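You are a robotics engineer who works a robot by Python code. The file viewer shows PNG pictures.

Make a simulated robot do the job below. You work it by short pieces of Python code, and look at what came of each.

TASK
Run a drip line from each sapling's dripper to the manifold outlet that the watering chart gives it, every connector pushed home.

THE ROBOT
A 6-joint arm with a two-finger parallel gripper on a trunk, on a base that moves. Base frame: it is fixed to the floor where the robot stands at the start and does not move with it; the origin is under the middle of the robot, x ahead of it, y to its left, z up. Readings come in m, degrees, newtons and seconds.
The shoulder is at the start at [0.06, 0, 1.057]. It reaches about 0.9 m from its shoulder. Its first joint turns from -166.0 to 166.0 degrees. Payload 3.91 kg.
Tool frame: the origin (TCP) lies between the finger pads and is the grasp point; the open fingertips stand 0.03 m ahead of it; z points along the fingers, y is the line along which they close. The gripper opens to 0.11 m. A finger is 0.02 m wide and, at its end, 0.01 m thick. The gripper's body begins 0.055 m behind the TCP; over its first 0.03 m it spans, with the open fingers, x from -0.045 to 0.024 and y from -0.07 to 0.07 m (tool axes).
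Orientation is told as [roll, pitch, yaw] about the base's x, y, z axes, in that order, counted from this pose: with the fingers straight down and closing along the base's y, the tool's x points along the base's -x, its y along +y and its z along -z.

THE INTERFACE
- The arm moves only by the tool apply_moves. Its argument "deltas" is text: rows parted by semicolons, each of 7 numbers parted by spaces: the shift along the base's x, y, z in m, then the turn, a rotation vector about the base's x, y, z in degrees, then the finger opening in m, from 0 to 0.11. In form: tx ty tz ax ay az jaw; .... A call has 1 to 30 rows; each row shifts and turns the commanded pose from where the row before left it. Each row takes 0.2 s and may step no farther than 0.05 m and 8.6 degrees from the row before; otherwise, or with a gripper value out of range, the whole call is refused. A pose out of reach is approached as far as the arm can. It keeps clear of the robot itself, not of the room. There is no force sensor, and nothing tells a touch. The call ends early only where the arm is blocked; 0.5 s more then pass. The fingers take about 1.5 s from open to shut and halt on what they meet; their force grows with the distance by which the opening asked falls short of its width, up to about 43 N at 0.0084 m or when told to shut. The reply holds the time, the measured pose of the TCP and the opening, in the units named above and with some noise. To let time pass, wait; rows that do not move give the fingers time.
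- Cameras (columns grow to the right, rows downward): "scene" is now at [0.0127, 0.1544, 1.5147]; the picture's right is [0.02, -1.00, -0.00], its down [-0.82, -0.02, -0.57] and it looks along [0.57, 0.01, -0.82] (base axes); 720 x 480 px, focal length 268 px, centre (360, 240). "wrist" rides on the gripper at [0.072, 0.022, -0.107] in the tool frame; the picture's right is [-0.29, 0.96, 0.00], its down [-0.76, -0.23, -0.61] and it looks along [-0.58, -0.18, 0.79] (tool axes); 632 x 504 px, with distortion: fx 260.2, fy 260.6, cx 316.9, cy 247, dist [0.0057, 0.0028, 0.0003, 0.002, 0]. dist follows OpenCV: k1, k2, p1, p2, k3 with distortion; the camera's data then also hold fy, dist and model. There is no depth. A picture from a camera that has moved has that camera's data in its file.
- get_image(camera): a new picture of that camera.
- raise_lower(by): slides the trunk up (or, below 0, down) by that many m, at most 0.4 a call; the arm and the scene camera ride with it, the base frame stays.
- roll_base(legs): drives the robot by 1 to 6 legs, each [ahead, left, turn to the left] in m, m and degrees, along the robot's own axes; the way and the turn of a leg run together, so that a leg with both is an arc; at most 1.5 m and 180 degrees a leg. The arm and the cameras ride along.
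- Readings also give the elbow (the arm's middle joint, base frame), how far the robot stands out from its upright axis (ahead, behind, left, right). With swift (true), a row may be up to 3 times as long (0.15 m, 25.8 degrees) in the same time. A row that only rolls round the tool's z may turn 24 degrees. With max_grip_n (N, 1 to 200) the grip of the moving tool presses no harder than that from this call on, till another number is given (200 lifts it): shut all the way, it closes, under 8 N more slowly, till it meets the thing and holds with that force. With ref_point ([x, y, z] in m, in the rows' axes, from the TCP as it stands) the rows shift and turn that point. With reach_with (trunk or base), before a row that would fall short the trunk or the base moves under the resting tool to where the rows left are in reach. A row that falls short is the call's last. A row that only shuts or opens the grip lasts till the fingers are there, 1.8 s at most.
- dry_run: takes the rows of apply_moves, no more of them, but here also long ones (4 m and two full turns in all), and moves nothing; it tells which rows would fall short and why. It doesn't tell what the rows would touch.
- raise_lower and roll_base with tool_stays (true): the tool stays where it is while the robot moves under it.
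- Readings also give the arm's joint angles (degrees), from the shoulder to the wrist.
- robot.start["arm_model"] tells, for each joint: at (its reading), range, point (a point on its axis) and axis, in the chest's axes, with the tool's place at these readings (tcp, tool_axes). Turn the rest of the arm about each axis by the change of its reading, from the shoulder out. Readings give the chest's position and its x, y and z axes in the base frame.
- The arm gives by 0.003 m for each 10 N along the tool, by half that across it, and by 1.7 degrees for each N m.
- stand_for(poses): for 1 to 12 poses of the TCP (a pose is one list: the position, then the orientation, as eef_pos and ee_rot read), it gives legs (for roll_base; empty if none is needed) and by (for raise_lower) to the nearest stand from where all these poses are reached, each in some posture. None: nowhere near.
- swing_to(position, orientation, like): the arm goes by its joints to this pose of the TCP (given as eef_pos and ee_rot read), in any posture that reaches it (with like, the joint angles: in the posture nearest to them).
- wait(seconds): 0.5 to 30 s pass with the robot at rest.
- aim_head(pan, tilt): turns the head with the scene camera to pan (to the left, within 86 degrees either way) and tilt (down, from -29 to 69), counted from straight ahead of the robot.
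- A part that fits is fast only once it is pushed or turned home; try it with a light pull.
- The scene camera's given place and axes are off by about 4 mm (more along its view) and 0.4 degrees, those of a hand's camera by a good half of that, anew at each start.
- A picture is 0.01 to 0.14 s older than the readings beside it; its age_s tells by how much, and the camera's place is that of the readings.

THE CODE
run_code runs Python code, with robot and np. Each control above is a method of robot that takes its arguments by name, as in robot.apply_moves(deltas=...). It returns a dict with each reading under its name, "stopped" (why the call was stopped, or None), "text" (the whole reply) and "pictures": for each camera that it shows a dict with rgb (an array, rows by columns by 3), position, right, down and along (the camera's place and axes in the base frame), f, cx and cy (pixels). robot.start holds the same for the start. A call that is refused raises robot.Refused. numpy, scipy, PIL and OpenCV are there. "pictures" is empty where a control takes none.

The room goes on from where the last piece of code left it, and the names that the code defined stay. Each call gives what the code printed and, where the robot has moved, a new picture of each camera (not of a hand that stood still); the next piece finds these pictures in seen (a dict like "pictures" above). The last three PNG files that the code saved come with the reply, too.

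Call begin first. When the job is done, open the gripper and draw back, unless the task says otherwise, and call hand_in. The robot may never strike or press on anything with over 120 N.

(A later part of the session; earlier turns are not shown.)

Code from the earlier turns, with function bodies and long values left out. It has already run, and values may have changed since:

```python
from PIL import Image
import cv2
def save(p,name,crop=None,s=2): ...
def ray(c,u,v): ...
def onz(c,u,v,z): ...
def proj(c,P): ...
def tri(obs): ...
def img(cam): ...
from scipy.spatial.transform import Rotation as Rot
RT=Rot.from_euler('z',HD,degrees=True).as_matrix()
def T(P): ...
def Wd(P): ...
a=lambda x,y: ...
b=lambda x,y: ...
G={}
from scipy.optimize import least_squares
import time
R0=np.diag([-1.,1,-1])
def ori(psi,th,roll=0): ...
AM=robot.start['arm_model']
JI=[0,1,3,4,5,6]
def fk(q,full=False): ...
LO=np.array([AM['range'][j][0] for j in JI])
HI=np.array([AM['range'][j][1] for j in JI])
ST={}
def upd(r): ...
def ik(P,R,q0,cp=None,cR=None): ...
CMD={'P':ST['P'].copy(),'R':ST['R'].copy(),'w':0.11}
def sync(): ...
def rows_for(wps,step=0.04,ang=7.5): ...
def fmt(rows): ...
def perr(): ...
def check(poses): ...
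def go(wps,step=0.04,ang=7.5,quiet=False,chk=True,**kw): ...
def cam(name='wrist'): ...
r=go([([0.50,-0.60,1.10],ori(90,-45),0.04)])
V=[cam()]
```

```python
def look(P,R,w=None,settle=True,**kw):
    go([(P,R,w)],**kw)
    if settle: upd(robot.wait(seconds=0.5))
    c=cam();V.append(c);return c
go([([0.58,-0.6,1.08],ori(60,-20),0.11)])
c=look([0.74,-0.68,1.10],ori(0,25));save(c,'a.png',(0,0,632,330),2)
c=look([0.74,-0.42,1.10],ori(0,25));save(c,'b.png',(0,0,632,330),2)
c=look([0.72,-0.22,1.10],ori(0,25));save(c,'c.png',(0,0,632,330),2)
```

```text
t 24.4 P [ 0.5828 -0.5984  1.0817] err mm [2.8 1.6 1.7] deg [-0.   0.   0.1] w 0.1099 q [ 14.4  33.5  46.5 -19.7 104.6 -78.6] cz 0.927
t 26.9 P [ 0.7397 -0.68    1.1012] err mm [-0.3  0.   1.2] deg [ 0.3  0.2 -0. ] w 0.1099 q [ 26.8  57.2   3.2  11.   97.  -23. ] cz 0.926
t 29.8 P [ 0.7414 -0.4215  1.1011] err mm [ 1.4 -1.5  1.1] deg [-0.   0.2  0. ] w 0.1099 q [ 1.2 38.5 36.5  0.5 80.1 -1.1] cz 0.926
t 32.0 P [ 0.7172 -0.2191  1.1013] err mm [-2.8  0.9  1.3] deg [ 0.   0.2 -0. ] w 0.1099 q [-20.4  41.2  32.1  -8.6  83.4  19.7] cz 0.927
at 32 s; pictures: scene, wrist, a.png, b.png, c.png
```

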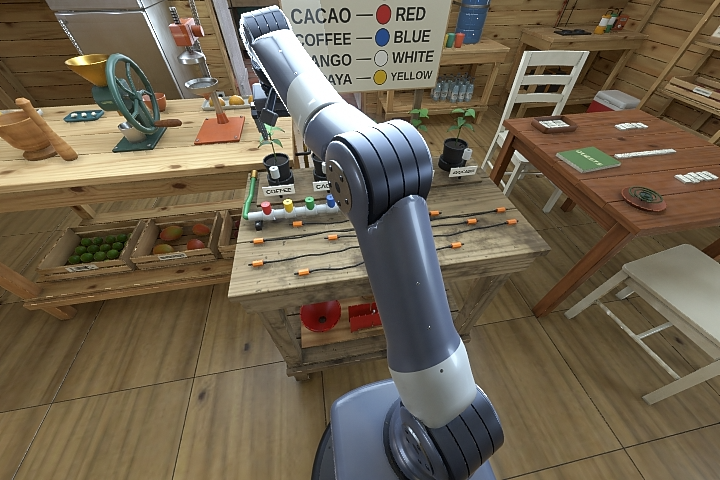

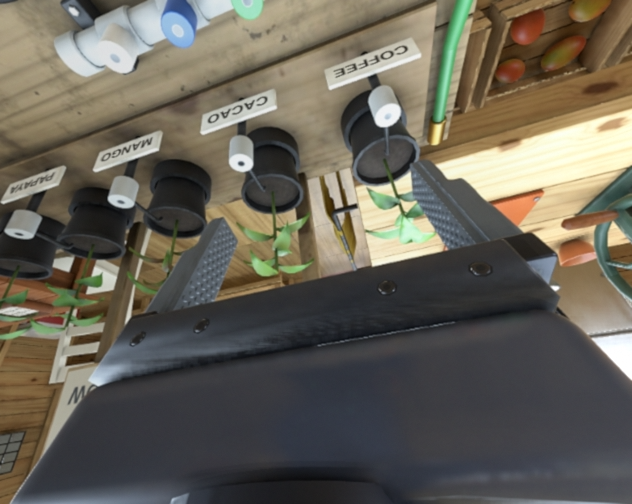

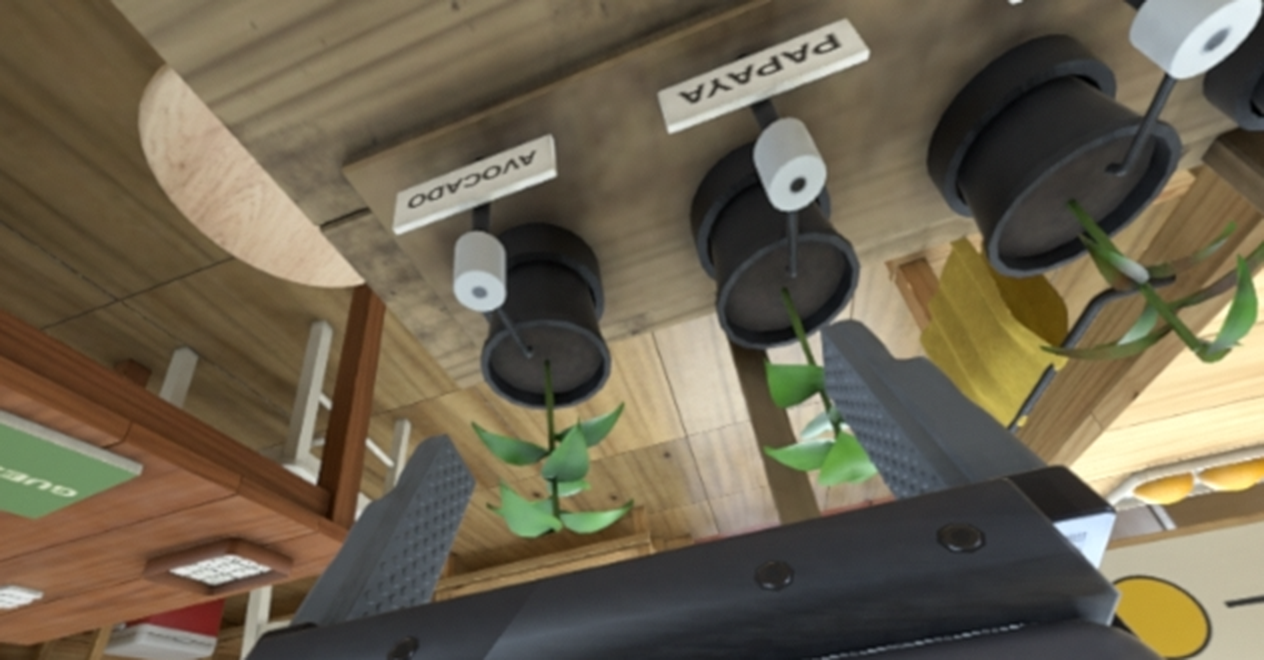

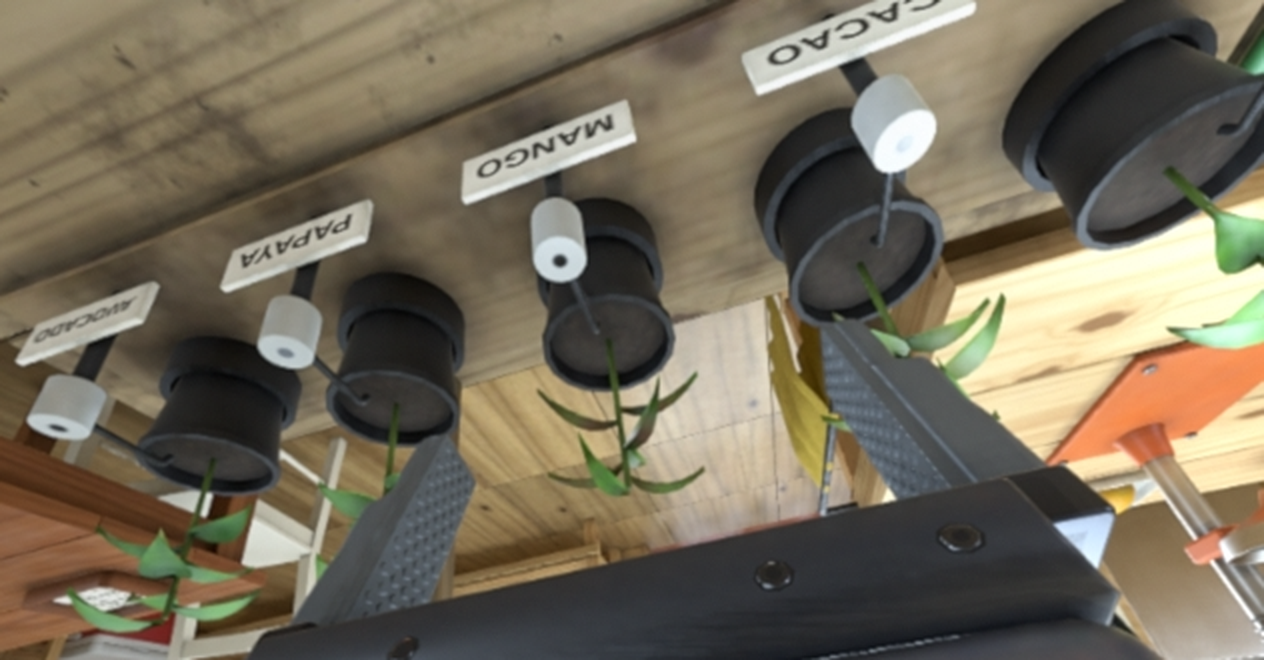

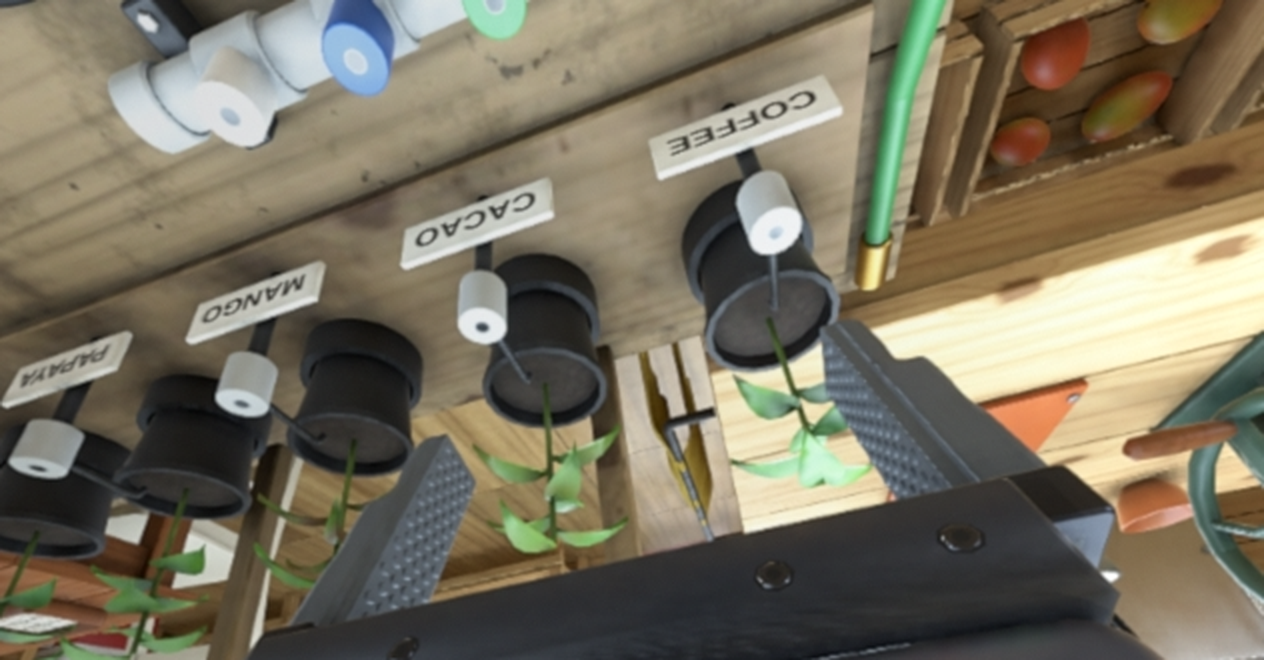

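```python
c=look([0.64,-0.17,1.03],ori(0,25));save(c,'a.png',(0,0,632,330),2)
c=look([0.64,-0.32,1.03],ori(0,25))
c=look([0.66,-0.30,1.03],ori(-45,-5));save(c,'b.png',(0,0,632,330),2)
c=look([0.66,-0.28,1.04],ori(-90,-45));save(c,'c.png',(0,0,632,330),2)
c=look([0.62,-0.13,1.0],ori(-90,-45))
print(len(V))
```

```text
t 33.5 P [ 0.6418 -0.1751  1.0287] err mm [ 1.8 -5.1 -1.3] deg [ 0.   0.1 -0. ] w 0.1099 q [-28.5  30.9  60.4 -12.7  66.9  31.4] cz 0.927
t 35.8 P [ 0.6404 -0.3226  1.0298] err mm [ 0.4 -2.6 -0.2] deg [ 0.1  0.2 -0. ] w 0.1099 q [-11.5  22.4  72.3  -5.5  61.   13.2] cz 0.927
t 38.3 P [ 0.6598 -0.2998  1.0304] err mm [-0.2  0.2  0.4] deg [-0.3  0.  -0.2] w 0.1099 q [-10.2  42.9  38.4   4.  101.6  56.2] cz 0.927
t 40.7 P [ 0.6615 -0.2808  1.04  ] err mm [ 1.5 -0.8 -0. ] deg [0.  0.1 0. ] w 0.1099 q [ 1.5 39.3 52.8 45.  89.4 87.6] cz 0.927
t 43.3 P [ 0.6189 -0.1305  1.0007] err mm [-1.1 -0.5  0.7] deg [-0.   0.1  0.2] w 0.1099 q [-15.2  36.6  63.9  45.9  71.8  93.3] cz 0.927
12
at 44 s; pictures: scene, wrist, a.png, b.png, c.png
```

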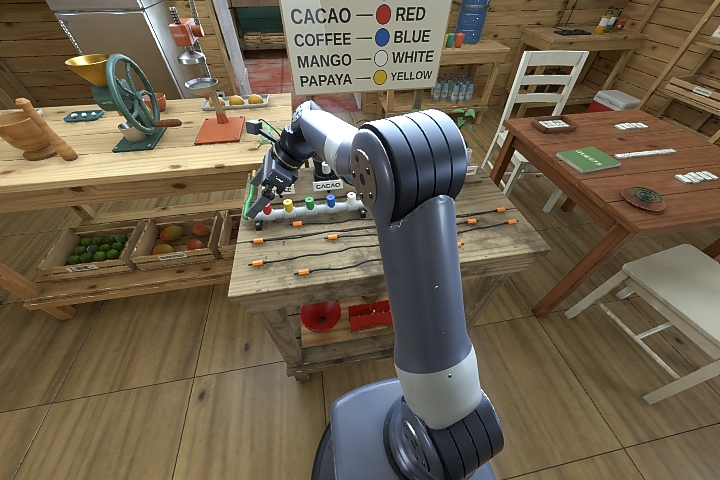

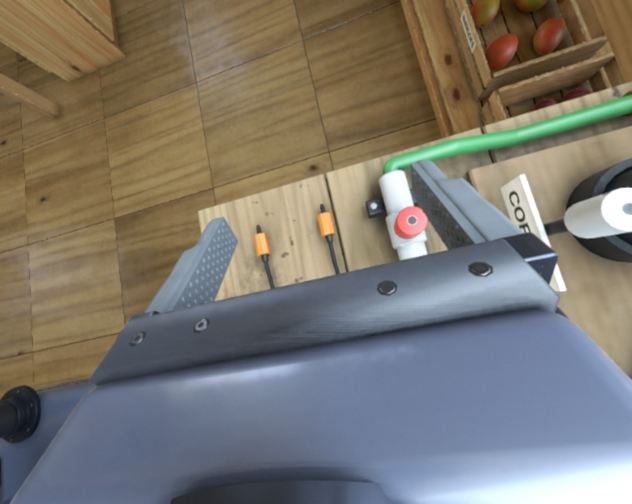

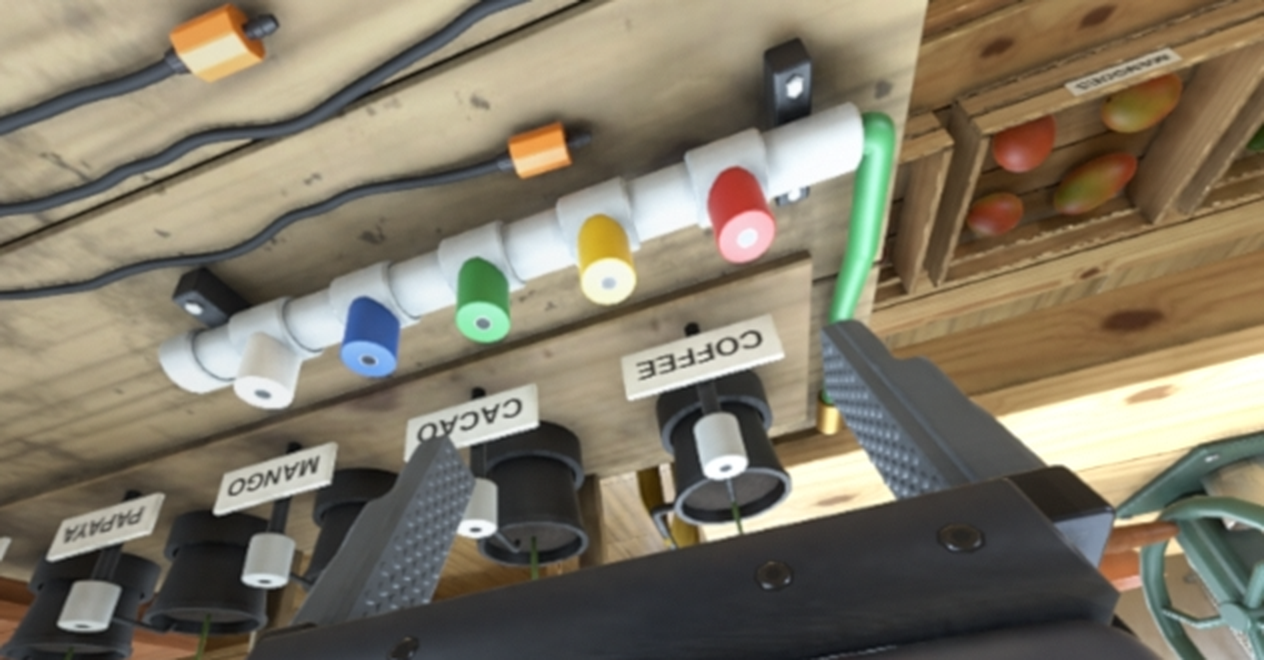

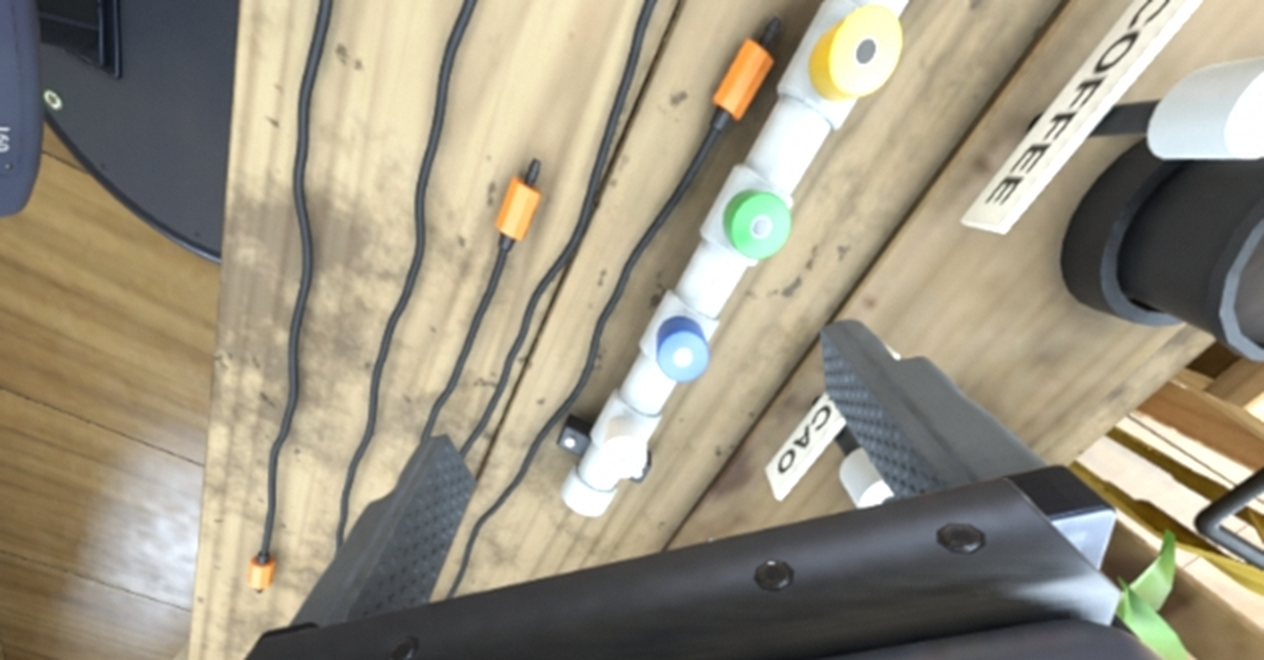

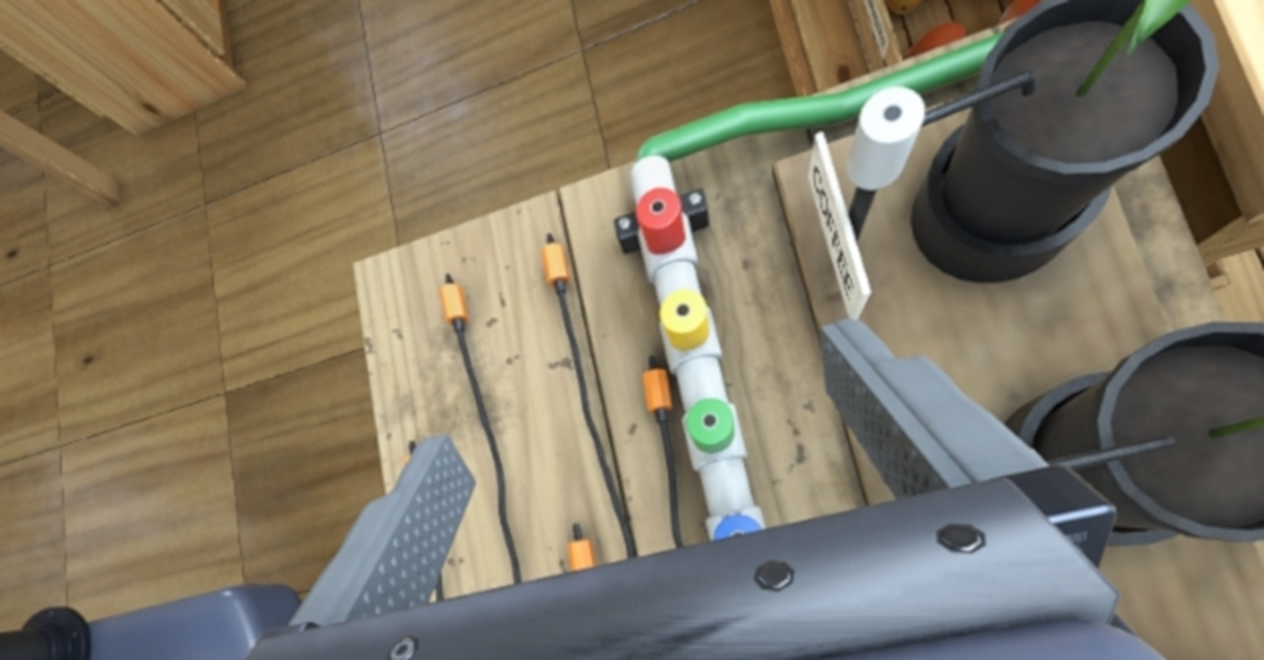

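```python
for i,c in enumerate(V): print(i,c['P'],c['R'].T@(c['position']-c['P']),c['age_s'])
h=lambda x,y:(x/2-0.5+0.0,y/2-0.5+0.0)
OB=[]
for i,d in {4:dict(d5=(480,292),d4=(797,184),d3=(1217,39)),5:dict(d5=(57,428),d4=(285,353),d3=(560,261),d2=(904,144)),
 6:dict(d4=(37,469),d3=(241,404),d2=(483,327),d1=(775,233),wht=(229,117),blu=(356,62)),
 7:dict(wht=(262,394),blu=(368,360),grn=(483,323),yel=(608,283),red=(748,237),d1=(725,467),d2=(474,529),d3=(264,580),d4=(83,625)),
 9:dict(yel=(866,51),grn=(760,227),blu=(683,357)),10:dict(red=(657,207),yel=(683,310),grn=(709,420),d1=(893,113)),
 11:dict(red=(825,441)),3:dict(d4=(89,441)),0:dict(d5=(222,386),d4=(242,615))}.items():
    for k,xy in d.items(): OB.append((i,k,*h(*xy)))
def orange(c,amin=40):
    hsv=cv2.cvtColor(c['rgb'],cv2.COLOR_RGB2HSV).astype(int)
    m=((hsv[...,0]>=7)&(hsv[...,0]<=21)&(hsv[...,1]>125)&(hsv[...,2]>165)).astype(np.uint8)
    m=cv2.morphologyEx(m,cv2.MORPH_CLOSE,np.ones((5,5),np.uint8))
    n_,lab,st,cen=cv2.connectedComponentsWithStats(m)
    return [(cen[i],st[i],lab==i) for i in range(1,n_) if st[i,4]>=amin]
SK=['red','yel','grn','blu','wht','d1','d2','d3','d4','d5']
for k in SK:
    P,e=tri([(V[i],u,v) for i,kk,u,v in OB if kk==k]);G[k]=P;print(k,P,e)
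for i,c in enumerate(V):
    for cen,st,m in orange(c):
        P=onz(c,*cen,0.843)
        k=min([k for k in G if k[0]=='L'],key=lambda k:np.linalg.norm(G[k][:2]-P[:2]))
        if np.linalg.norm(G[k][:2]-P[:2])<0.02: print(i,k,np.round(cen,1),st,P)
```

```text
0 [ 0.501  -0.6007  1.1021] [ 0.0719  0.0225 -0.1069] 0.031
1 [ 0.5783 -0.7212  0.9305] [ 0.07    0.0228 -0.1062] 0.036
2 [ 0.529  -0.5496  0.931 ] [ 0.0718  0.0222 -0.1077] 0.023
3 [ 0.6196 -0.5493  0.9529] [ 0.0709  0.0217 -0.1058] 0.025
4 [ 0.7396 -0.6799  1.1014] [ 0.0714  0.0211 -0.1066] 0.045
5 [ 0.7416 -0.422   1.1005] [ 0.0715  0.0213 -0.1061] 0.035
6 [ 0.7173 -0.2193  1.1015] [ 0.0706  0.0205 -0.1059] 0.023
7 [ 0.6417 -0.1748  1.029 ] [ 0.0705  0.0226 -0.1069] 0.026
8 [ 0.6404 -0.3226  1.0298] [ 0.0712  0.0223 -0.1083] 0.048
9 [ 0.6596 -0.2999  1.0304] [ 0.0709  0.0213 -0.1067] 0.036
10 [ 0.6615 -0.2809  1.04  ] [ 0.0721  0.0231 -0.1063] 0.025
11 [ 0.6189 -0.1306  1.0006] [ 0.0707  0.0215 -0.106 ] 0.031
red [ 0.6814 -0.1201  0.9116] [[2.1, 0.4], [-0.4, 1.2], [0.4, 0.8]]
yel [ 0.6814 -0.1805  0.912 ] [[1.1, 0.5], [1.8, -0.3], [-1.0, 1.9]]
grn [ 0.6814 -0.2395  0.9116] [[0.5, 0.3], [1.8, -0.6], [-1.0, 1.7]]
blu [ 0.6818 -0.2998  0.9108] [[-0.4, -1.8], [-0.2, 0.2], [0.8, 0.7]]
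wht [ 0.6837 -0.362   0.9084] [[0.3, 0.1], [-0.3, -0.0]]
d1 [ 0.7794 -0.1509  0.9581] [[1.2, -0.4], [0.9, 1.4], [-1.0, 3.9]]
d2 [ 0.7817 -0.3014  0.9556] [[-0.1, -0.3], [-0.4, 0.0], [0.5, 0.1]]
d3 [ 0.7813 -0.4509  0.9562] [[-0.3, 0.4], [-0.4, -0.4], [0.4, -0.4], [-0.1, 0.5]]
d4 [ 0.7826 -0.6012  0.9568] [[0.3, 1.8], [0.2, 1.0], [1.1, -0.0], [-0.5, 1.1], [2.3, -2.2], [2.8, 0.8]]
d5 [ 0.7822 -0.7511  0.9577] [[-0.6, 1.2], [-0.4, 1.3], [2.2, 1.4]]
0 L2r [287.3 139.3] [282 132  12  16 138] [ 0.5607 -0.8213  0.843 ]
0 L4r [256.4 151.6] [252 145  10  15 118] [ 0.6168 -0.8175  0.843 ]
0 L3r [287.9 210.9] [283 203  11  17 145] [ 0.583  -0.7034  0.843 ]
0 L1r [350.5 251.7] [344 243  14  18 172] [ 0.5011 -0.6177  0.843 ]
1 L2r [337.2 137.8] [327 123  23  32 495] [ 0.5573 -0.8172  0.843 ]
1 L4r [277.4 160.9] [268 147  20  30 433] [ 0.6137 -0.8135  0.843 ]
1 L3r [339.8 268.6] [331 264  19  11 137] [ 0.5798 -0.707   0.843 ]
2 L2r [251.4   2.5] [245   0  16   9  84] [ 0.5611 -0.8159  0.843 ]
2 L4r [201.8  17.9] [195   5  16  28 314] [ 0.617  -0.8234  0.843 ]
2 L3r [249.5 106.3] [241  93  19  30 416] [ 0.5828 -0.7065  0.843 ]
2 L1r [354.6 166.3] [343 150  24  34 337] [ 0.5    -0.6179  0.843 ]
2 L5r [214.7 219. ] [206 205  19  29 441] [ 0.6367 -0.6065  0.843 ]
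3 L4r [291.4   7.4] [284   0  17  19 192] [ 0.6142 -0.8156  0.843 ]
3 L3r [347.   88.8] [337  75  21  30 409] [ 0.5792 -0.7048  0.843 ]
3 L1r [461.3 146.7] [448 130  29  33 445] [ 0.4988 -0.6166  0.843 ]
3 L5r [314.2 199.6] [305 186  20  29 424] [ 0.6333 -0.6061  0.843 ]
7 L3l [102.7  15.3] [ 85   4  46  26 429] [ 0.5825 -0.2947  0.843 ]
7 L5l [268.2  71.1] [255  64  28  15 269] [ 0.6539 -0.1989  0.843 ]
7 L5l [273.3  83.2] [260  76  25  13  73] [ 0.6649 -0.1988  0.843 ]
8 L5l [445.5  10.4] [427   0  37  28 673] [ 0.6578 -0.1946  0.843 ]
8 L5r [ 17.  142.2] [  0 132  38  20 402] [ 0.6332 -0.6132  0.843 ]
9 L5l [371.1  38.9] [356  19  30  41 615] [ 0.6535 -0.1958  0.843 ]
9 L3l [258.9 103. ] [248  89  22  30 260] [ 0.5825 -0.2905  0.843 ]
9 L1r [132.9 285.6] [126 280  12  13  67] [ 0.4994 -0.6168  0.843 ]
10 L4l [276.3 133. ] [271 125  14  17  87] [ 0.6031 -0.0864  0.843 ]
10 L2l [227.2 152.9] [220 144  14  18  83] [ 0.526  -0.0915  0.843 ]
10 L5l [327.5 194.2] [321 185  14  20 221] [ 0.6538 -0.1915  0.843 ]
10 L3l [290.  276.6] [284 270  14  15 157] [ 0.5832 -0.2845  0.843 ]
11 L4l [325.3 224. ] [317 213  18  24 301] [ 0.6044 -0.089   0.843 ]
11 L2l [261.5 245.1] [254 233  17  23 248] [ 0.5256 -0.0945  0.843 ]
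at 44 s; pictures: none, as the robot has not moved
```

```python
def gmask():
    m=np.ones((504,632),np.uint8)*255
    cv2.fillPoly(m,[np.array([[0,504],[0,470],[80,375],[125,305],[140,300],[205,205],[235,205],[250,235],[230,280],[280,275],[430,245],[400,160],[430,150],[530,225],[570,245],[570,305],[632,360],[632,504]])],0)
    return m
GM=gmask()
def rect(c,z,n0=0.43,n1=0.80,l0=-0.90,l1=0.0,res=0.0007):
    ns=np.arange(n1,n0,-res);ls=np.arange(l1,l0,-res)
    L,N=np.meshgrid(ls,ns)
    P=np.stack([N.ravel(),L.ravel(),np.full(N.size,z)],1)-c['position']
    q=np.stack([P@c['right'],P@c['down'],P@c['along']],1)
    x=q[:,0]/np.maximum(q[:,2],1e-3);y=q[:,1]/np.maximum(q[:,2],1e-3)
    if 'dist' in c:
        k1,k2,p1,p2,k3=c['dist'];r2=x*x+y*y;d=1+k1*r2+k2*r2*r2
        x,y=x*d+2*p1*x*y+p2*(r2+2*x*x),y*d+p1*(r2+2*y*y)+2*p2*x*y
    u=(x*c['f']+c['cx']).reshape(N.shape).astype(np.float32);v=(y*c.get('fy',c['f'])+c['cy']).reshape(N.shape).astype(np.float32)
    u=np.clip(u,-50,2000);v=np.clip(v,-50,2000)
    im=cv2.remap(c['rgb'],u,v,cv2.INTER_CUBIC)
    m=cv2.remap(GM if 'dist' in c else np.full(c['rgb'].shape[:2],255,np.uint8),u,v,cv2.INTER_NEAREST)
    return im,m,u,v
RS=[rect(c,0.835) for c in V]
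def hp(im):
    g=cv2.cvtColor(im,cv2.COLOR_RGB2GRAY).astype(np.float32)
    return cv2.GaussianBlur(g,(0,0),1.2)-cv2.GaussianBlur(g,(0,0),8)
HP=[hp(x[0]) for x in RS]
MK=[]
for (im,m,u,v) in RS:
    hsv=cv2.cvtColor(im,cv2.COLOR_RGB2HSV).astype(int)
    wood=(hsv[...,0]>8)&(hsv[...,0]<30)&(hsv[...,1]>25)&(hsv[...,1]<150)
    dark=cv2.morphologyEx((~wood).astype(np.uint8),cv2.MORPH_OPEN,np.ones((3,3),np.uint8))
    mm=((m>0)&(dark==0)).astype(np.uint8);mm[:int((0.80-0.745)/0.0007)]=0;mm[int((0.80-0.46)/0.0007):]=0;mm[:,:50]=0;mm[:,int(0.865/0.0007):]=0
    MK.append(cv2.erode(mm,np.ones((25,25),np.uint8)))
tracks=[];taken=np.zeros_like(MK[0])
for i in [1,2,3,7,9,11,10,8]:
    cs=cv2.goodFeaturesToTrack(HP[i],60,0.02,18,mask=(MK[i]*(1-taken)).astype(np.uint8),blockSize=7)
    if cs is None: continue
    for x,y in cs[:,0].astype(int):
        tp=HP[i][y-12:y+13,x-12:x+13];tr=[(i,RS[i][2][y,x],RS[i][3][y,x])]
        for j in range(len(V)):
            if j==i or not MK[j][y,x]: continue
            w=HP[j][y-24:y+25,x-24:x+25]
            if w.shape!=(49,49): continue
            cc=cv2.matchTemplate(w,tp,cv2.TM_CCOEFF_NORMED);yy,xx=np.unravel_index(cc.argmax(),cc.shape)
            if cc.max()<0.8 or min(yy,xx)==0 or max(yy,xx)==24: continue
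            dx=0.5*(cc[yy,xx-1]-cc[yy,xx+1])/(cc[yy,xx-1]-2*cc[yy,xx]+cc[yy,xx+1]);dy=0.5*(cc[yy-1,xx]-cc[yy+1,xx])/(cc[yy-1,xx]-2*cc[yy,xx]+cc[yy+1,xx])
            pt=(float(x+xx-12+dx),float(y+yy-12+dy))
            tr.append((j,cv2.getRectSubPix(RS[j][2],(1,1),pt)[0,0],cv2.getRectSubPix(RS[j][3],(1,1),pt)[0,0]))
        if len(tr)>=2: tracks.append(tr);cv2.circle(taken,(int(x),int(y)),12,1,-1)
print(len(tracks),np.bincount([o[0] for t in tracks for o in t]))
def corr(c,x):
    Rc=np.stack([c['right'],c['down'],c['along']],1)
    U,_,Vt=np.linalg.svd(Rc);Rc=U@Vt
    d=dict(c);d['position']=c['position']+Rc@x[:3];Rn=Rc@Rot.from_rotvec(x[3:6]).as_matrix()
    d['right'],d['down'],d['along']=Rn.T;return d
def ba(V,OB,tracks):
    nv=len(V);nt=len(tracks)
    x0=np.r_[np.zeros(6),0.835,np.zeros(6*nv),np.concatenate([G[k] for k in SK]),np.concatenate([onz(V[t[0][0]],t[0][1],t[0][2],0.835)[:2] for t in tracks])]
    per=[[(SK.index(k),u,v) for i,k,u,v in OB if i==j]+[(10+ti,u,v) for ti,t in enumerate(tracks) for i,u,v in t if i==j] for j in range(nv)]
    per=[np.array(p_,float).reshape(-1,3) for p_ in per]
    def f(x):
        S=x[7+6*nv:37+6*nv].reshape(10,3);Tt=np.c_[x[37+6*nv:].reshape(-1,2),np.full(nt,x[6])];A=np.r_[S,Tt]
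        res=[x[:3]/0.002,x[3:6]/np.radians(0.25)]
        for j in range(nv):
            e=x[7+6*j:13+6*j];res+=[e[:3]/0.0006,e[3:]/np.radians(0.1)]
            if len(per[j]): res.append(((np.atleast_2d(proj(corr(V[j],x[:6]+e),A[per[j][:,0].astype(int)]))-per[j][:,1:])/0.4).ravel())
        return np.concatenate(res)
    s=least_squares(f,x0,loss='soft_l1',f_scale=2,x_scale=0.001,max_nfev=30)
    cov=np.linalg.inv(s.jac.T@s.jac)
    return s.x,np.sqrt(np.diag(cov)),s.fun
t0=time.time();x,sd,fun=ba(V,OB,tracks);print(time.time()-t0)
print('mount',x[:3]*1000,np.degrees(x[3:6]),sd[:3]*1000,np.degrees(sd[3:6]),'table',x[6],sd[6],'rms',np.sqrt(np.mean(fun**2)))
print(np.c_[x[7:7+72].reshape(-1,6)[:,:3]*1000,np.degrees(x[7:7+72].reshape(-1,6)[:,3:])])
print(x[79:109].reshape(10,3),sd[79:109].reshape(10,3))
```

```text
219 [ 84  45 117 117   3  29  23  39  76  35  24   9]
33.695040702819824
mount [ 0.6428  0.9652 -1.135 ] [-0.1214  0.0913  0.07  ] [0.4334 0.4385 0.5325] [0.0685 0.0577 0.0591] table 0.8409288725493322 0.000793355426258919 rms 0.4533446266789245
[[ 0.4929  0.8439  0.5427 -0.0823  0.08    0.0192]
 [-0.4591 -0.0874 -0.3272  0.017  -0.0091 -0.0682]
 [-0.2256 -0.4394  0.8892 -0.0128  0.0194  0.0267]
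 [-0.4982 -0.7176  0.1349  0.0199  0.0074  0.098 ]
 [ 0.3875  0.036  -0.2641  0.0104  0.0164  0.0613]
 [ 0.2795  0.1013 -0.5844  0.0224 -0.0423 -0.0986]
 [-0.0526  0.148  -0.2337  0.0322 -0.0206 -0.0264]
 [ 0.3507  0.0765 -0.7082 -0.0458 -0.0681 -0.0349]
 [-0.5457 -0.1027  0.2488  0.0489  0.0436  0.0358]
 [ 0.4785  0.2127 -0.0412 -0.0313  0.0122 -0.0056]
 [-0.1855  0.2886  0.7039 -0.0256 -0.0275  0.0179]
 [ 0.0226 -0.2429 -0.3238  0.0225  0.005  -0.0152]]
[[ 0.6827 -0.1204  0.9106]
 [ 0.683  -0.1806  0.911 ]
 [ 0.6829 -0.2404  0.911 ]
 [ 0.6832 -0.3002  0.9109]
 [ 0.6835 -0.3609  0.9107]
 [ 0.7812 -0.1505  0.9579]
 [ 0.7813 -0.3005  0.9581]
 [ 0.7809 -0.4497  0.959 ]
 [ 0.7815 -0.5994  0.9588]
 [ 0.7813 -0.7488  0.9592]] [[0.0006 0.0006 0.0009]
 [0.0005 0.0005 0.0009]
 [0.0005 0.0004 0.0009]
 [0.0005 0.0005 0.0011]
 [0.0006 0.0009 0.0012]
 [0.0007 0.0006 0.0009]
 [0.0007 0.0005 0.0009]
 [0.0005 0.0004 0.0008]
 [0.0005 0.0005 0.0007]
 [0.0007 0.0008 0.0009]]
at 44 s; pictures: none, as the robot has not moved
```

```python
MOUNT=x[:6].copy();XV=x[7:79].reshape(-1,6);ZT=0.8407
SOCK={k:x[79:109].reshape(10,3)[i].copy() for i,k in enumerate(SK)}
VC=[corr(c,MOUNT+XV[i]) for i,c in enumerate(V)]
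from PIL import ImageDraw
def topview(c,cn,cl,z=0.849,half=0.04,res=0.0002,grid=0.01):
    im=rect(c,z,cn-half,cn+half,cl-half,cl+half,res)[0]
    im=Image.fromarray(im);d=ImageDraw.Draw(im)
    for g in np.arange(np.ceil((cn-half)/grid)*grid,cn+half,grid):
        y=(cn+half-g)/res;d.line([(0,y),(8,y)],fill=(255,0,0));d.text((10,y-5),'%.2f'%g,fill=(255,0,0))
        for g2 in np.arange(np.ceil((cl-half)/grid)*grid,cl+half,grid):
            xx=(cl+half-g2)/res;d.ellipse([xx-1,y-1,xx+1,y+1],fill=(0,0,255))
    for g in np.arange(np.ceil((cl-half)/grid)*grid,cl+half,grid):
        xx=(cl+half-g)/res;d.line([(xx,0),(xx,8)],fill=(255,0,0));d.text((xx-14,10),'%.2f'%g,fill=(255,0,0))
    return np.array(im)
A=np.vstack([np.hstack([topview(VC[2],0.50,-0.61),topview(VC[2],0.635,-0.60),topview(VC[1],0.56,-0.81)]),np.hstack([topview(VC[3],0.50,-0.61),topview(VC[3],0.635,-0.60),topview(VC[9],0.585,-0.29)])])
Image.fromarray(A).save('a.png')
```

```text
Traceback (most recent call last):
  File "code14", line 16, in <module>
    A=np.vstack([np.hstack([topview(VC[2],0.50,-0.61),topview(VC[2],0.635,-0.60),topview(VC[1],0.56,-0.81)]),np.hstack([topview(VC[3],0.50,-0.61),topview(VC[3],0.635,-0.60),topview(VC[9],0.585,-0.29)])])
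ValueError: all the input array dimensions except for the concatenation axis must match exactly, but along dimension 1, the array at index 0 has size 1203 and the array at index 1 has size 1202
at 44 s; pictures: none, as the robot has not moved
```

```python
def tile(ims,nc=3):
    hh=min(i.shape[0] for i in ims);ww=min(i.shape[1] for i in ims)
    ims=[i[:hh,:ww] for i in ims]
    while len(ims)%nc: ims.append(np.zeros_like(ims[0]))
    return np.vstack([np.hstack(ims[i:i+nc]) for i in range(0,len(ims),nc)])
Image.fromarray(tile([topview(VC[2],0.50,-0.61),topview(VC[2],0.635,-0.60),topview(VC[1],0.56,-0.81),topview(VC[3],0.50,-0.61),topview(VC[3],0.635,-0.60),topview(VC[9],0.585,-0.29)])).save('a.png')
```

```text
at 44 s; pictures: a.png
```

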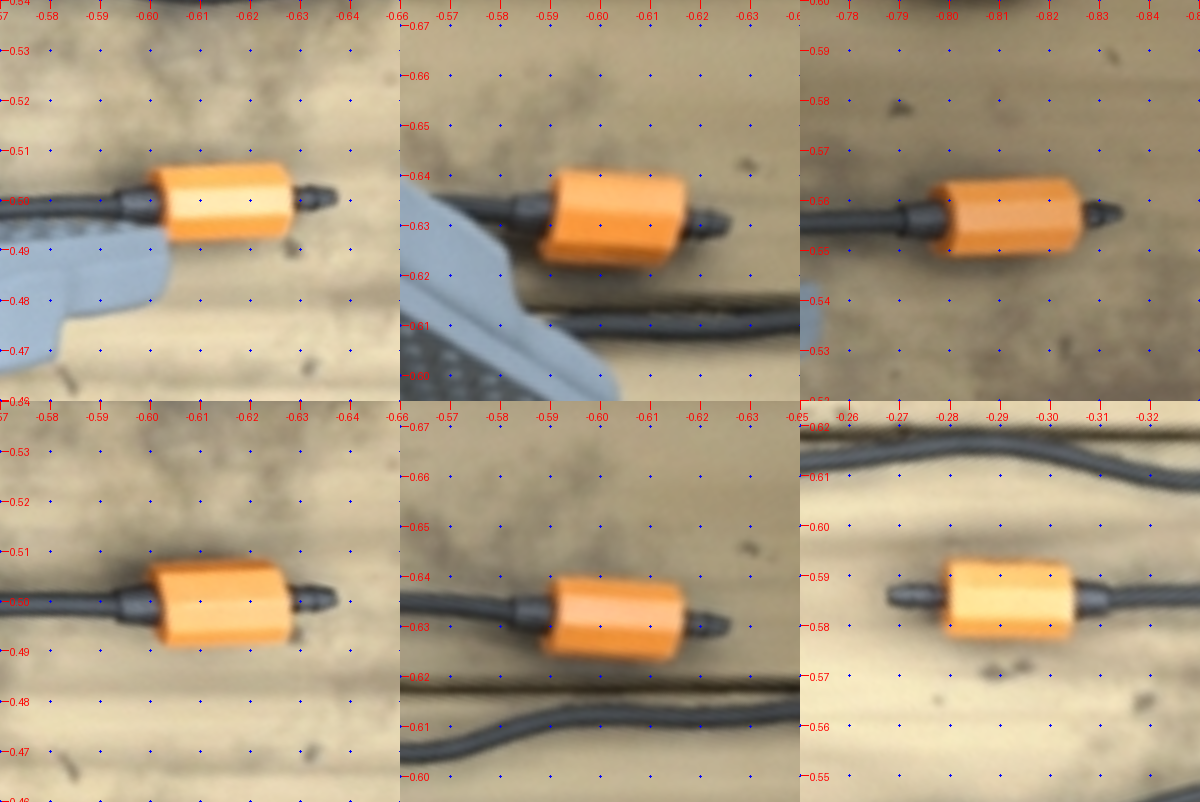

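```python
# nominal camera in tool frame
cs=[(c['R'].T@(c['position']-c['P']),c['R'].T@np.stack([c['right'],c['down'],c['along']],1)) for c in V]
CT=dict(V[0]);CT['position']=np.mean([c[0] for c in cs],0);M=np.mean([c[1] for c in cs],0);CT['right'],CT['down'],CT['along']=M.T
print(CT['position'],M, np.std([c[0] for c in cs],0))
CT=corr(CT,MOUNT)
def ony(c,u,v,y):
    o,d=ray(c,u,v);return o+d*(y-o[1])/d[1]
print(ony(CT,130+390/3-.5,621/3-.5,-0.03),ony(CT,130+430/3-.5,695/3-.5,-0.03),ony(CT,445/2-.5,436/2-.5,-0.055),ony(CT,476/2-.5,483/2-.5,-0.055))
print(tri([(dict(CT,position=CT['position']+[0,0.03,0]),130+390/3-.5,621/3-.5),(dict(CT,position=CT['position']+[0,0.055,0]),445/2-.5,436/2-.5),(dict(CT,position=CT['position']-[0,0.055,0]),824/2-.5,327/2-.5),(dict(CT,position=CT['position']-[0,0.03,0]),130+705/3-.5,530/3-.5)]))
go([([0.60,-0.35,1.05],ori(-20,10),0.04)])
for i in range(4):
    r=upd(robot.wait(seconds=0.5));print(np.round(perr()[0],1),np.round(perr()[1],2),r['robot x, y, heading'],r['chest position'])
for d in ([0.002,0,0],[0.002,0,0],[0,0.002,0],[0,0.002,0],[0,0,-0.002],[0,0,-0.002],[-0.001,-0.001,0],[-0.001,-0.001,0],[0,0,0]):
    go([(CMD['P']+d,)])
```

```text
[ 0.0711  0.0219 -0.1066] [[-0.2899 -0.7602 -0.5815]
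 [ 0.9571 -0.2304 -0.1759]
 [-0.0002 -0.6075  0.7943]] [0.0006 0.0008 0.0007]
[ 0.0107 -0.03    0.025 ] [-0.0085 -0.03    0.0268] [ 0.0099 -0.055   0.0261] [-0.0092 -0.055   0.0274]
(array([0.0111, 0.0007, 0.0244]), [[0.7, -0.4], [-0.7, -0.4], [0.5, 0.2], [-0.7, 0.7]])
t 46.7 P [ 0.6006 -0.354   1.0483] err mm [ 0.6 -4.  -1.7] deg [ 0.2  0.2 -0.1] w 0.0396 q [-8.8 23.3 65.2 -4.6 82.9 29.2] cz 0.927
[ 0.5 -3.8 -1.5] [ 0.07  0.19 -0.15] [0.2974, -0.2977, 37.4] [0.2973, -0.2931, 0.9273]
[-1.7 -4.9  0.4] [ 0.07  0.19 -0.15] [0.2974, -0.2977, 37.4] [0.2973, -0.2932, 0.9273]
[-1.7 -4.8  0.4] [ 0.1   0.28 -0.25] [0.2974, -0.2977, 37.4] [0.2973, -0.2932, 0.9273]
[-1.7 -4.8  0.4] [ 0.1   0.28 -0.25] [0.2974, -0.2977, 37.4] [0.2973, -0.2932, 0.9273]
t 49.4 P [ 0.601  -0.3518  1.0501] err mm [-1.  -1.8  0.1] deg [ 0.1 -0.1 -0.1] w 0.0396 q [-9.  23.4 64.9 -4.9 82.8 29.6] cz 0.927
t 49.8 P [ 0.604  -0.3513  1.051 ] err mm [ 0.  -1.3  1. ] deg [-0.1 -0.2 -0.2] w 0.0396 q [-8.9 23.7 64.5 -4.9 83.  29.5] cz 0.927
t 50.3 P [ 0.6029 -0.3497  1.0517] err mm [-1.1 -1.7  1.7] deg [ 0.1 -0.1 -0.1] w 0.0396 q [-9.3 23.7 64.4 -4.9 83.1 29.8] cz 0.927
t 50.9 P [ 0.6036 -0.3463  1.0498] err mm [-0.4 -0.3 -0.2] deg [ 0.1 -0.1 -0.1] w 0.0396 q [-9.7 23.8 64.3 -5.  83.1 30.2] cz 0.927
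t 51.4 P [ 0.6028 -0.345   1.0497] err mm [-1.2  1.   1.7] deg [ 0.1 -0.  -0.2] w 0.0396 q [-9.8 23.7 64.6 -5.  82.8 30.4] cz 0.927
t 51.9 P [ 0.6019 -0.3453  1.0467] err mm [-2.1  0.7  0.7] deg [ 0.1 -0.  -0.2] w 0.0396 q [-9.8 23.9 64.7 -5.  82.6 30.4] cz 0.927
t 52.5 P [ 0.602  -0.3457  1.0464] err mm [-1.   1.3  0.4] deg [ 0.1 -0.  -0.2] w 0.0396 q [-9.7 23.8 64.9 -5.  82.5 30.3] cz 0.927
t 53.0 P [ 0.6013 -0.3487  1.0477] err mm [-0.7 -0.7  1.7] deg [ 0.2 -0.1 -0.2] w 0.0396 q [-9.6 23.5 65.4 -5.  82.3 30.3] cz 0.927
t 53.3 P [ 0.6014 -0.3486  1.0478] err mm [-0.6 -0.6  1.8] deg [-0.  -0.1 -0.2] w 0.0396 q [-9.6 23.5 65.4 -5.  82.3 30.2] cz 0.927
at 53 s; pictures: scene, wrist
```

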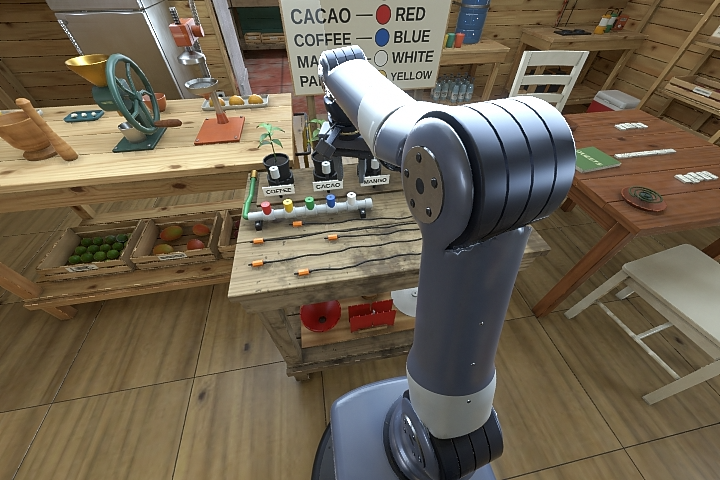

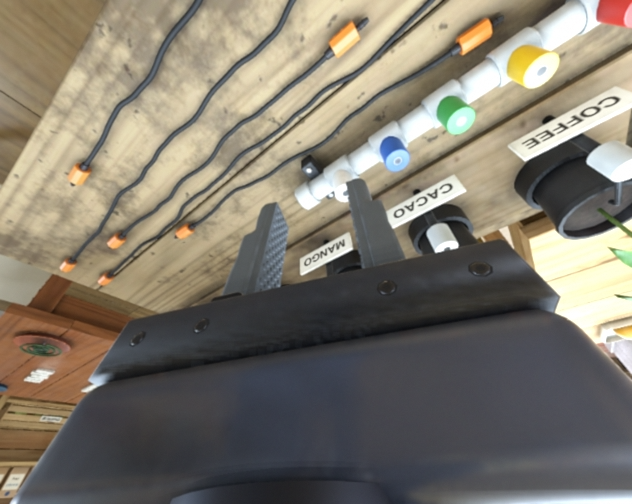

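```python
def wc(): return corr(cam(),MOUNT)
c=look([0.63,-0.30,1.02],ori(60,-25),0.04)
c=look([0.63,-0.34,1.02],ori(88,-45),0.04);c=corr(c,MOUNT)
Image.fromarray(topview(c,0.63,-0.45,z=0.85,half=0.18,res=0.0004,grid=0.02)).save('a.png')
```

```text
t 56.1 P [ 0.6297 -0.2991  1.0217] err mm [-0.3  0.9  1.7] deg [-0.2 -0.4  0.2] w 0.0396 q [-18.8  47.   35.9 -18.2 115.  -46.3] cz 0.927
t 58.0 P [ 0.6281 -0.3395  1.0214] err mm [-1.9  0.5  1.4] deg [-0.3  0.1 -0. ] w 0.0396 q [-22.8  42.6  50.4 -41.8 105.1 -69.8] cz 0.927
at 59 s; pictures: scene, wrist, a.png
```

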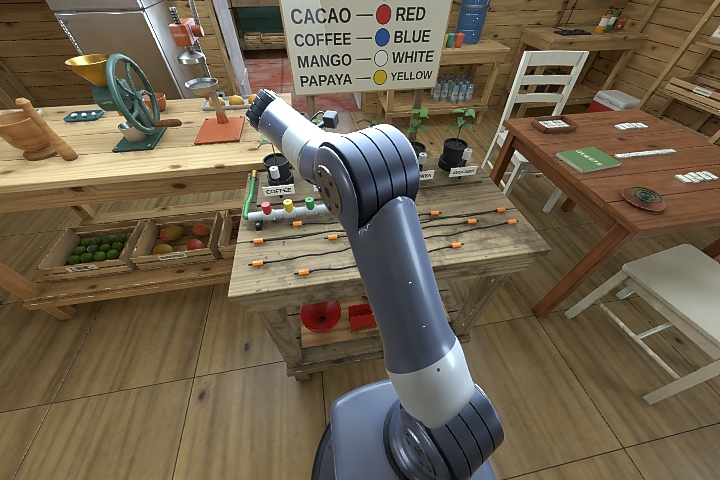

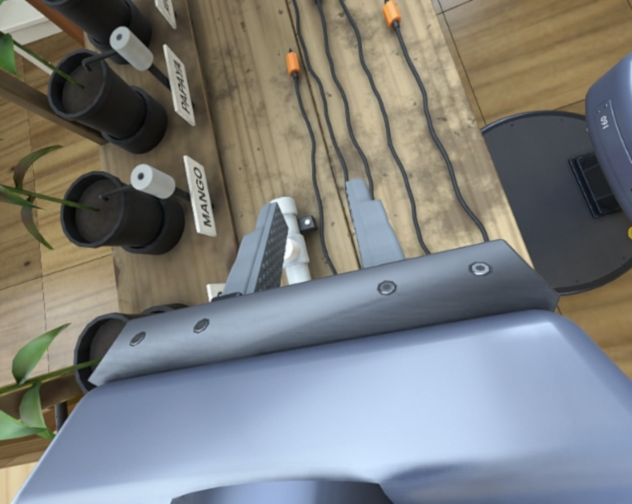

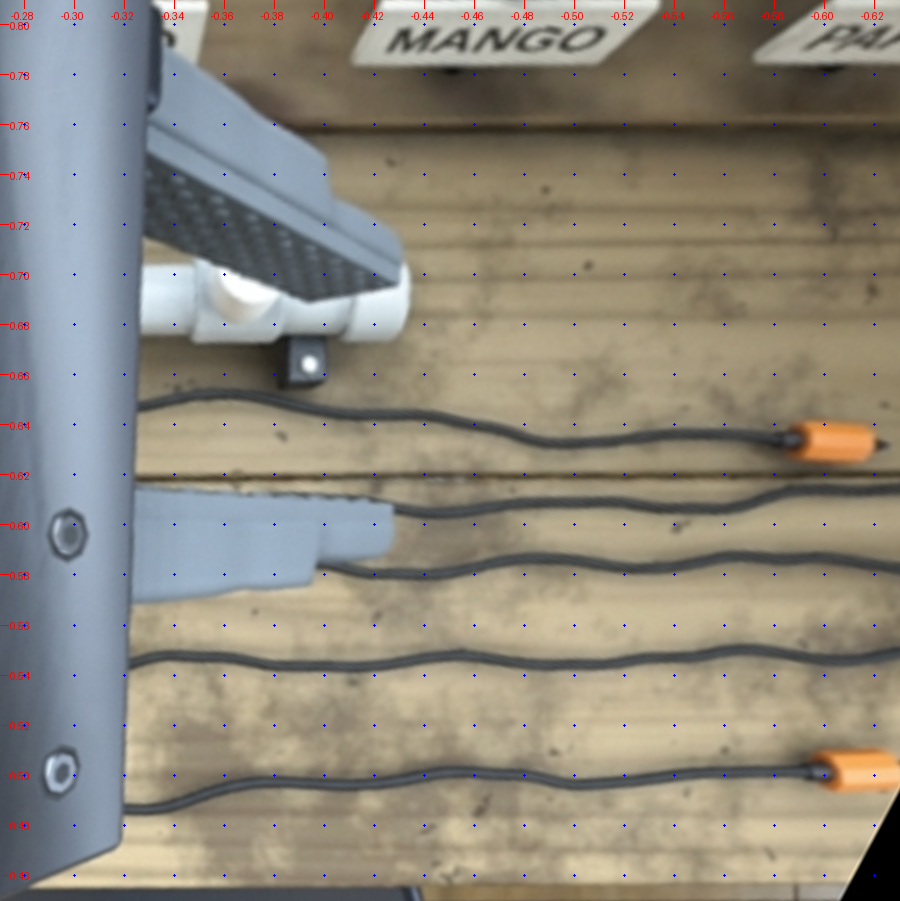

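```python
ZC=ZT+0.0075
GC=np.array([-0.0033,0,0.0259]);TD=np.array([1,0,1])/np.sqrt(2)
def conn_pts(C,t,roll=0,up=(0,0,1)):
    t=np.array(t,float);t/=np.linalg.norm(t);s=np.cross(up,t);s/=np.linalg.norm(s);u=np.cross(t,s)
    an=np.radians(np.arange(8)*45+22.5+roll);ring=0.0081*(np.cos(an)[:,None]*s+np.sin(an)[:,None]*u)
    return np.r_[C+0.012*t+ring,C-0.012*t+ring]
def omask(c,uv,rad=45,S=4,thr=0.29):
    x0=int(max(0,uv[0]-rad));y0=int(max(0,uv[1]-rad));sub=c['rgb'][y0:int(uv[1]+rad),x0:int(uv[0]+rad)].astype(np.float32)
    sub=cv2.resize(sub,None,fx=S,fy=S,interpolation=cv2.INTER_CUBIC)
    o=(sub[...,0]-sub[...,2])/(sub.sum(2)+1)
    m=((o>thr)&(sub[...,0]>140)&(sub[...,1]>0.38*sub[...,0])).astype(np.uint8)
    m=cv2.morphologyEx(m,cv2.MORPH_OPEN,np.ones((5,5),np.uint8))
    mc=cv2.dilate(m,cv2.getStructuringElement(cv2.MORPH_ELLIPSE,(13*S,13*S)))
    n_,lab,st,cen=cv2.connectedComponentsWithStats(mc)
    i=1+np.argmin(np.linalg.norm(cen[1:]/S+[x0,y0]-uv,axis=1)+1e4*np.array([ (m*(lab==k)).sum()<40*S*S for k in range(1,n_)]))
    ys,xs=np.nonzero(m*(lab==i))
    return np.c_[(xs+0.5)/S-0.5+x0,(ys+0.5)/S-0.5+y0]
DIRS=np.c_[np.cos(np.radians(np.arange(0,360,7.5))),np.sin(np.radians(np.arange(0,360,7.5)))]
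def tdir(a,el=0): return np.array([np.cos(np.radians(a))*np.cos(np.radians(el)),np.sin(np.radians(a))*np.cos(np.radians(el)),np.sin(np.radians(el))])
def fitconn(c,n0,l0,a0,z=None):
    z=ZC if z is None else z
    pts=omask(c,proj(c,[n0,l0,z]));ho=(pts@DIRS.T).max(0)
    P=onz(c,*pts.mean(0),z)
    f=lambda x:(proj(c,conn_pts(np.array([x[0],x[1],z]),tdir(x[2])))@DIRS.T).max(0)+x[3]-ho
    s=least_squares(f,[P[0],P[1],a0,0],x_scale=[.001,.001,3,1],loss='soft_l1',f_scale=0.5)
    return s.x,np.sqrt(np.mean(s.fun**2))
def overlay(c,C=None,t=None,up=(0,0,1),marks=(),rad=60,S=6,ctr=None,rot=False,rings=()):
    uv=proj(c,C if ctr is None else ctr);x0=int(uv[0]-rad);y0=int(uv[1]-rad)
    im=Image.fromarray(c['rgb']).crop((x0,y0,x0+2*rad,y0+2*rad)).resize((2*rad*S,2*rad*S),Image.BICUBIC);d=ImageDraw.Draw(im)
    q=lambda P:(np.atleast_2d(proj(c,P))-[x0,y0]+0.5)*S-0.5
    if C is not None:
        p=q(conn_pts(C,t,up=up))
        for k in range(8):
            d.line([tuple(p[k]),tuple(p[(k+1)%8])],fill=(0,0,255));d.ellipse([*(p[8+k]-1),*(p[8+k]+1)],fill=(0,0,255))
        for s_ in (0.024,-0.02):
            p=q(C+s_*np.array(t))[0];d.ellipse([*(p-2),*(p+2)],fill=(0,255,0))
    for P in marks:
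        p=q(P)[0];d.ellipse([*(p-2),*(p+2)],fill=(255,0,255))
    for P,r_ in rings:
        for an in np.radians(np.arange(0,360,15)):
            p=q(P+r_*np.array([np.cos(an),np.sin(an),0]))[0];d.ellipse([*(p-1),*(p+1)],fill=(255,0,255))
    return np.array(im.rotate(180) if rot else im)
def pickpose(nn,ll,a,dz=0):
    R=ori(((a+180+180)%360)-180,-45);return np.array([nn,ll,ZC+dz])-R@GC,R
def hover(nn,ll,a,h=0.025,w=0.03,**kw):
    P,R=pickpose(nn,ll,a);go([(P+[0,0,h+0.03],R,w)],quiet=True,**kw);go([(P+[0,0,h],R,w)],step=0.015);upd(robot.wait(seconds=0.5))
    c=wc();x,e=fitconn(c,nn,ll,a);print('fit',x,e)
    Image.fromarray(overlay(c,np.array([x[0],x[1],ZC]),tdir(x[2]))).save('a.png');return x,c
xf,c=hover(0.6317,-0.6037,-94.4)
```

```text
t 62.0 P [ 0.6304 -0.5907  0.8952] err mm [-2.5 -2.9  1.4] deg [-0.2 -0.2  0.3] w 0.0295 q [  3.8  43.8  71.3 -47.8  72.7 -71.1] cz 0.927
fit [  0.6322  -0.6017 -93.9244  -1.3186] 0.2981838658952675
at 63 s; pictures: scene, wrist, a.png
```

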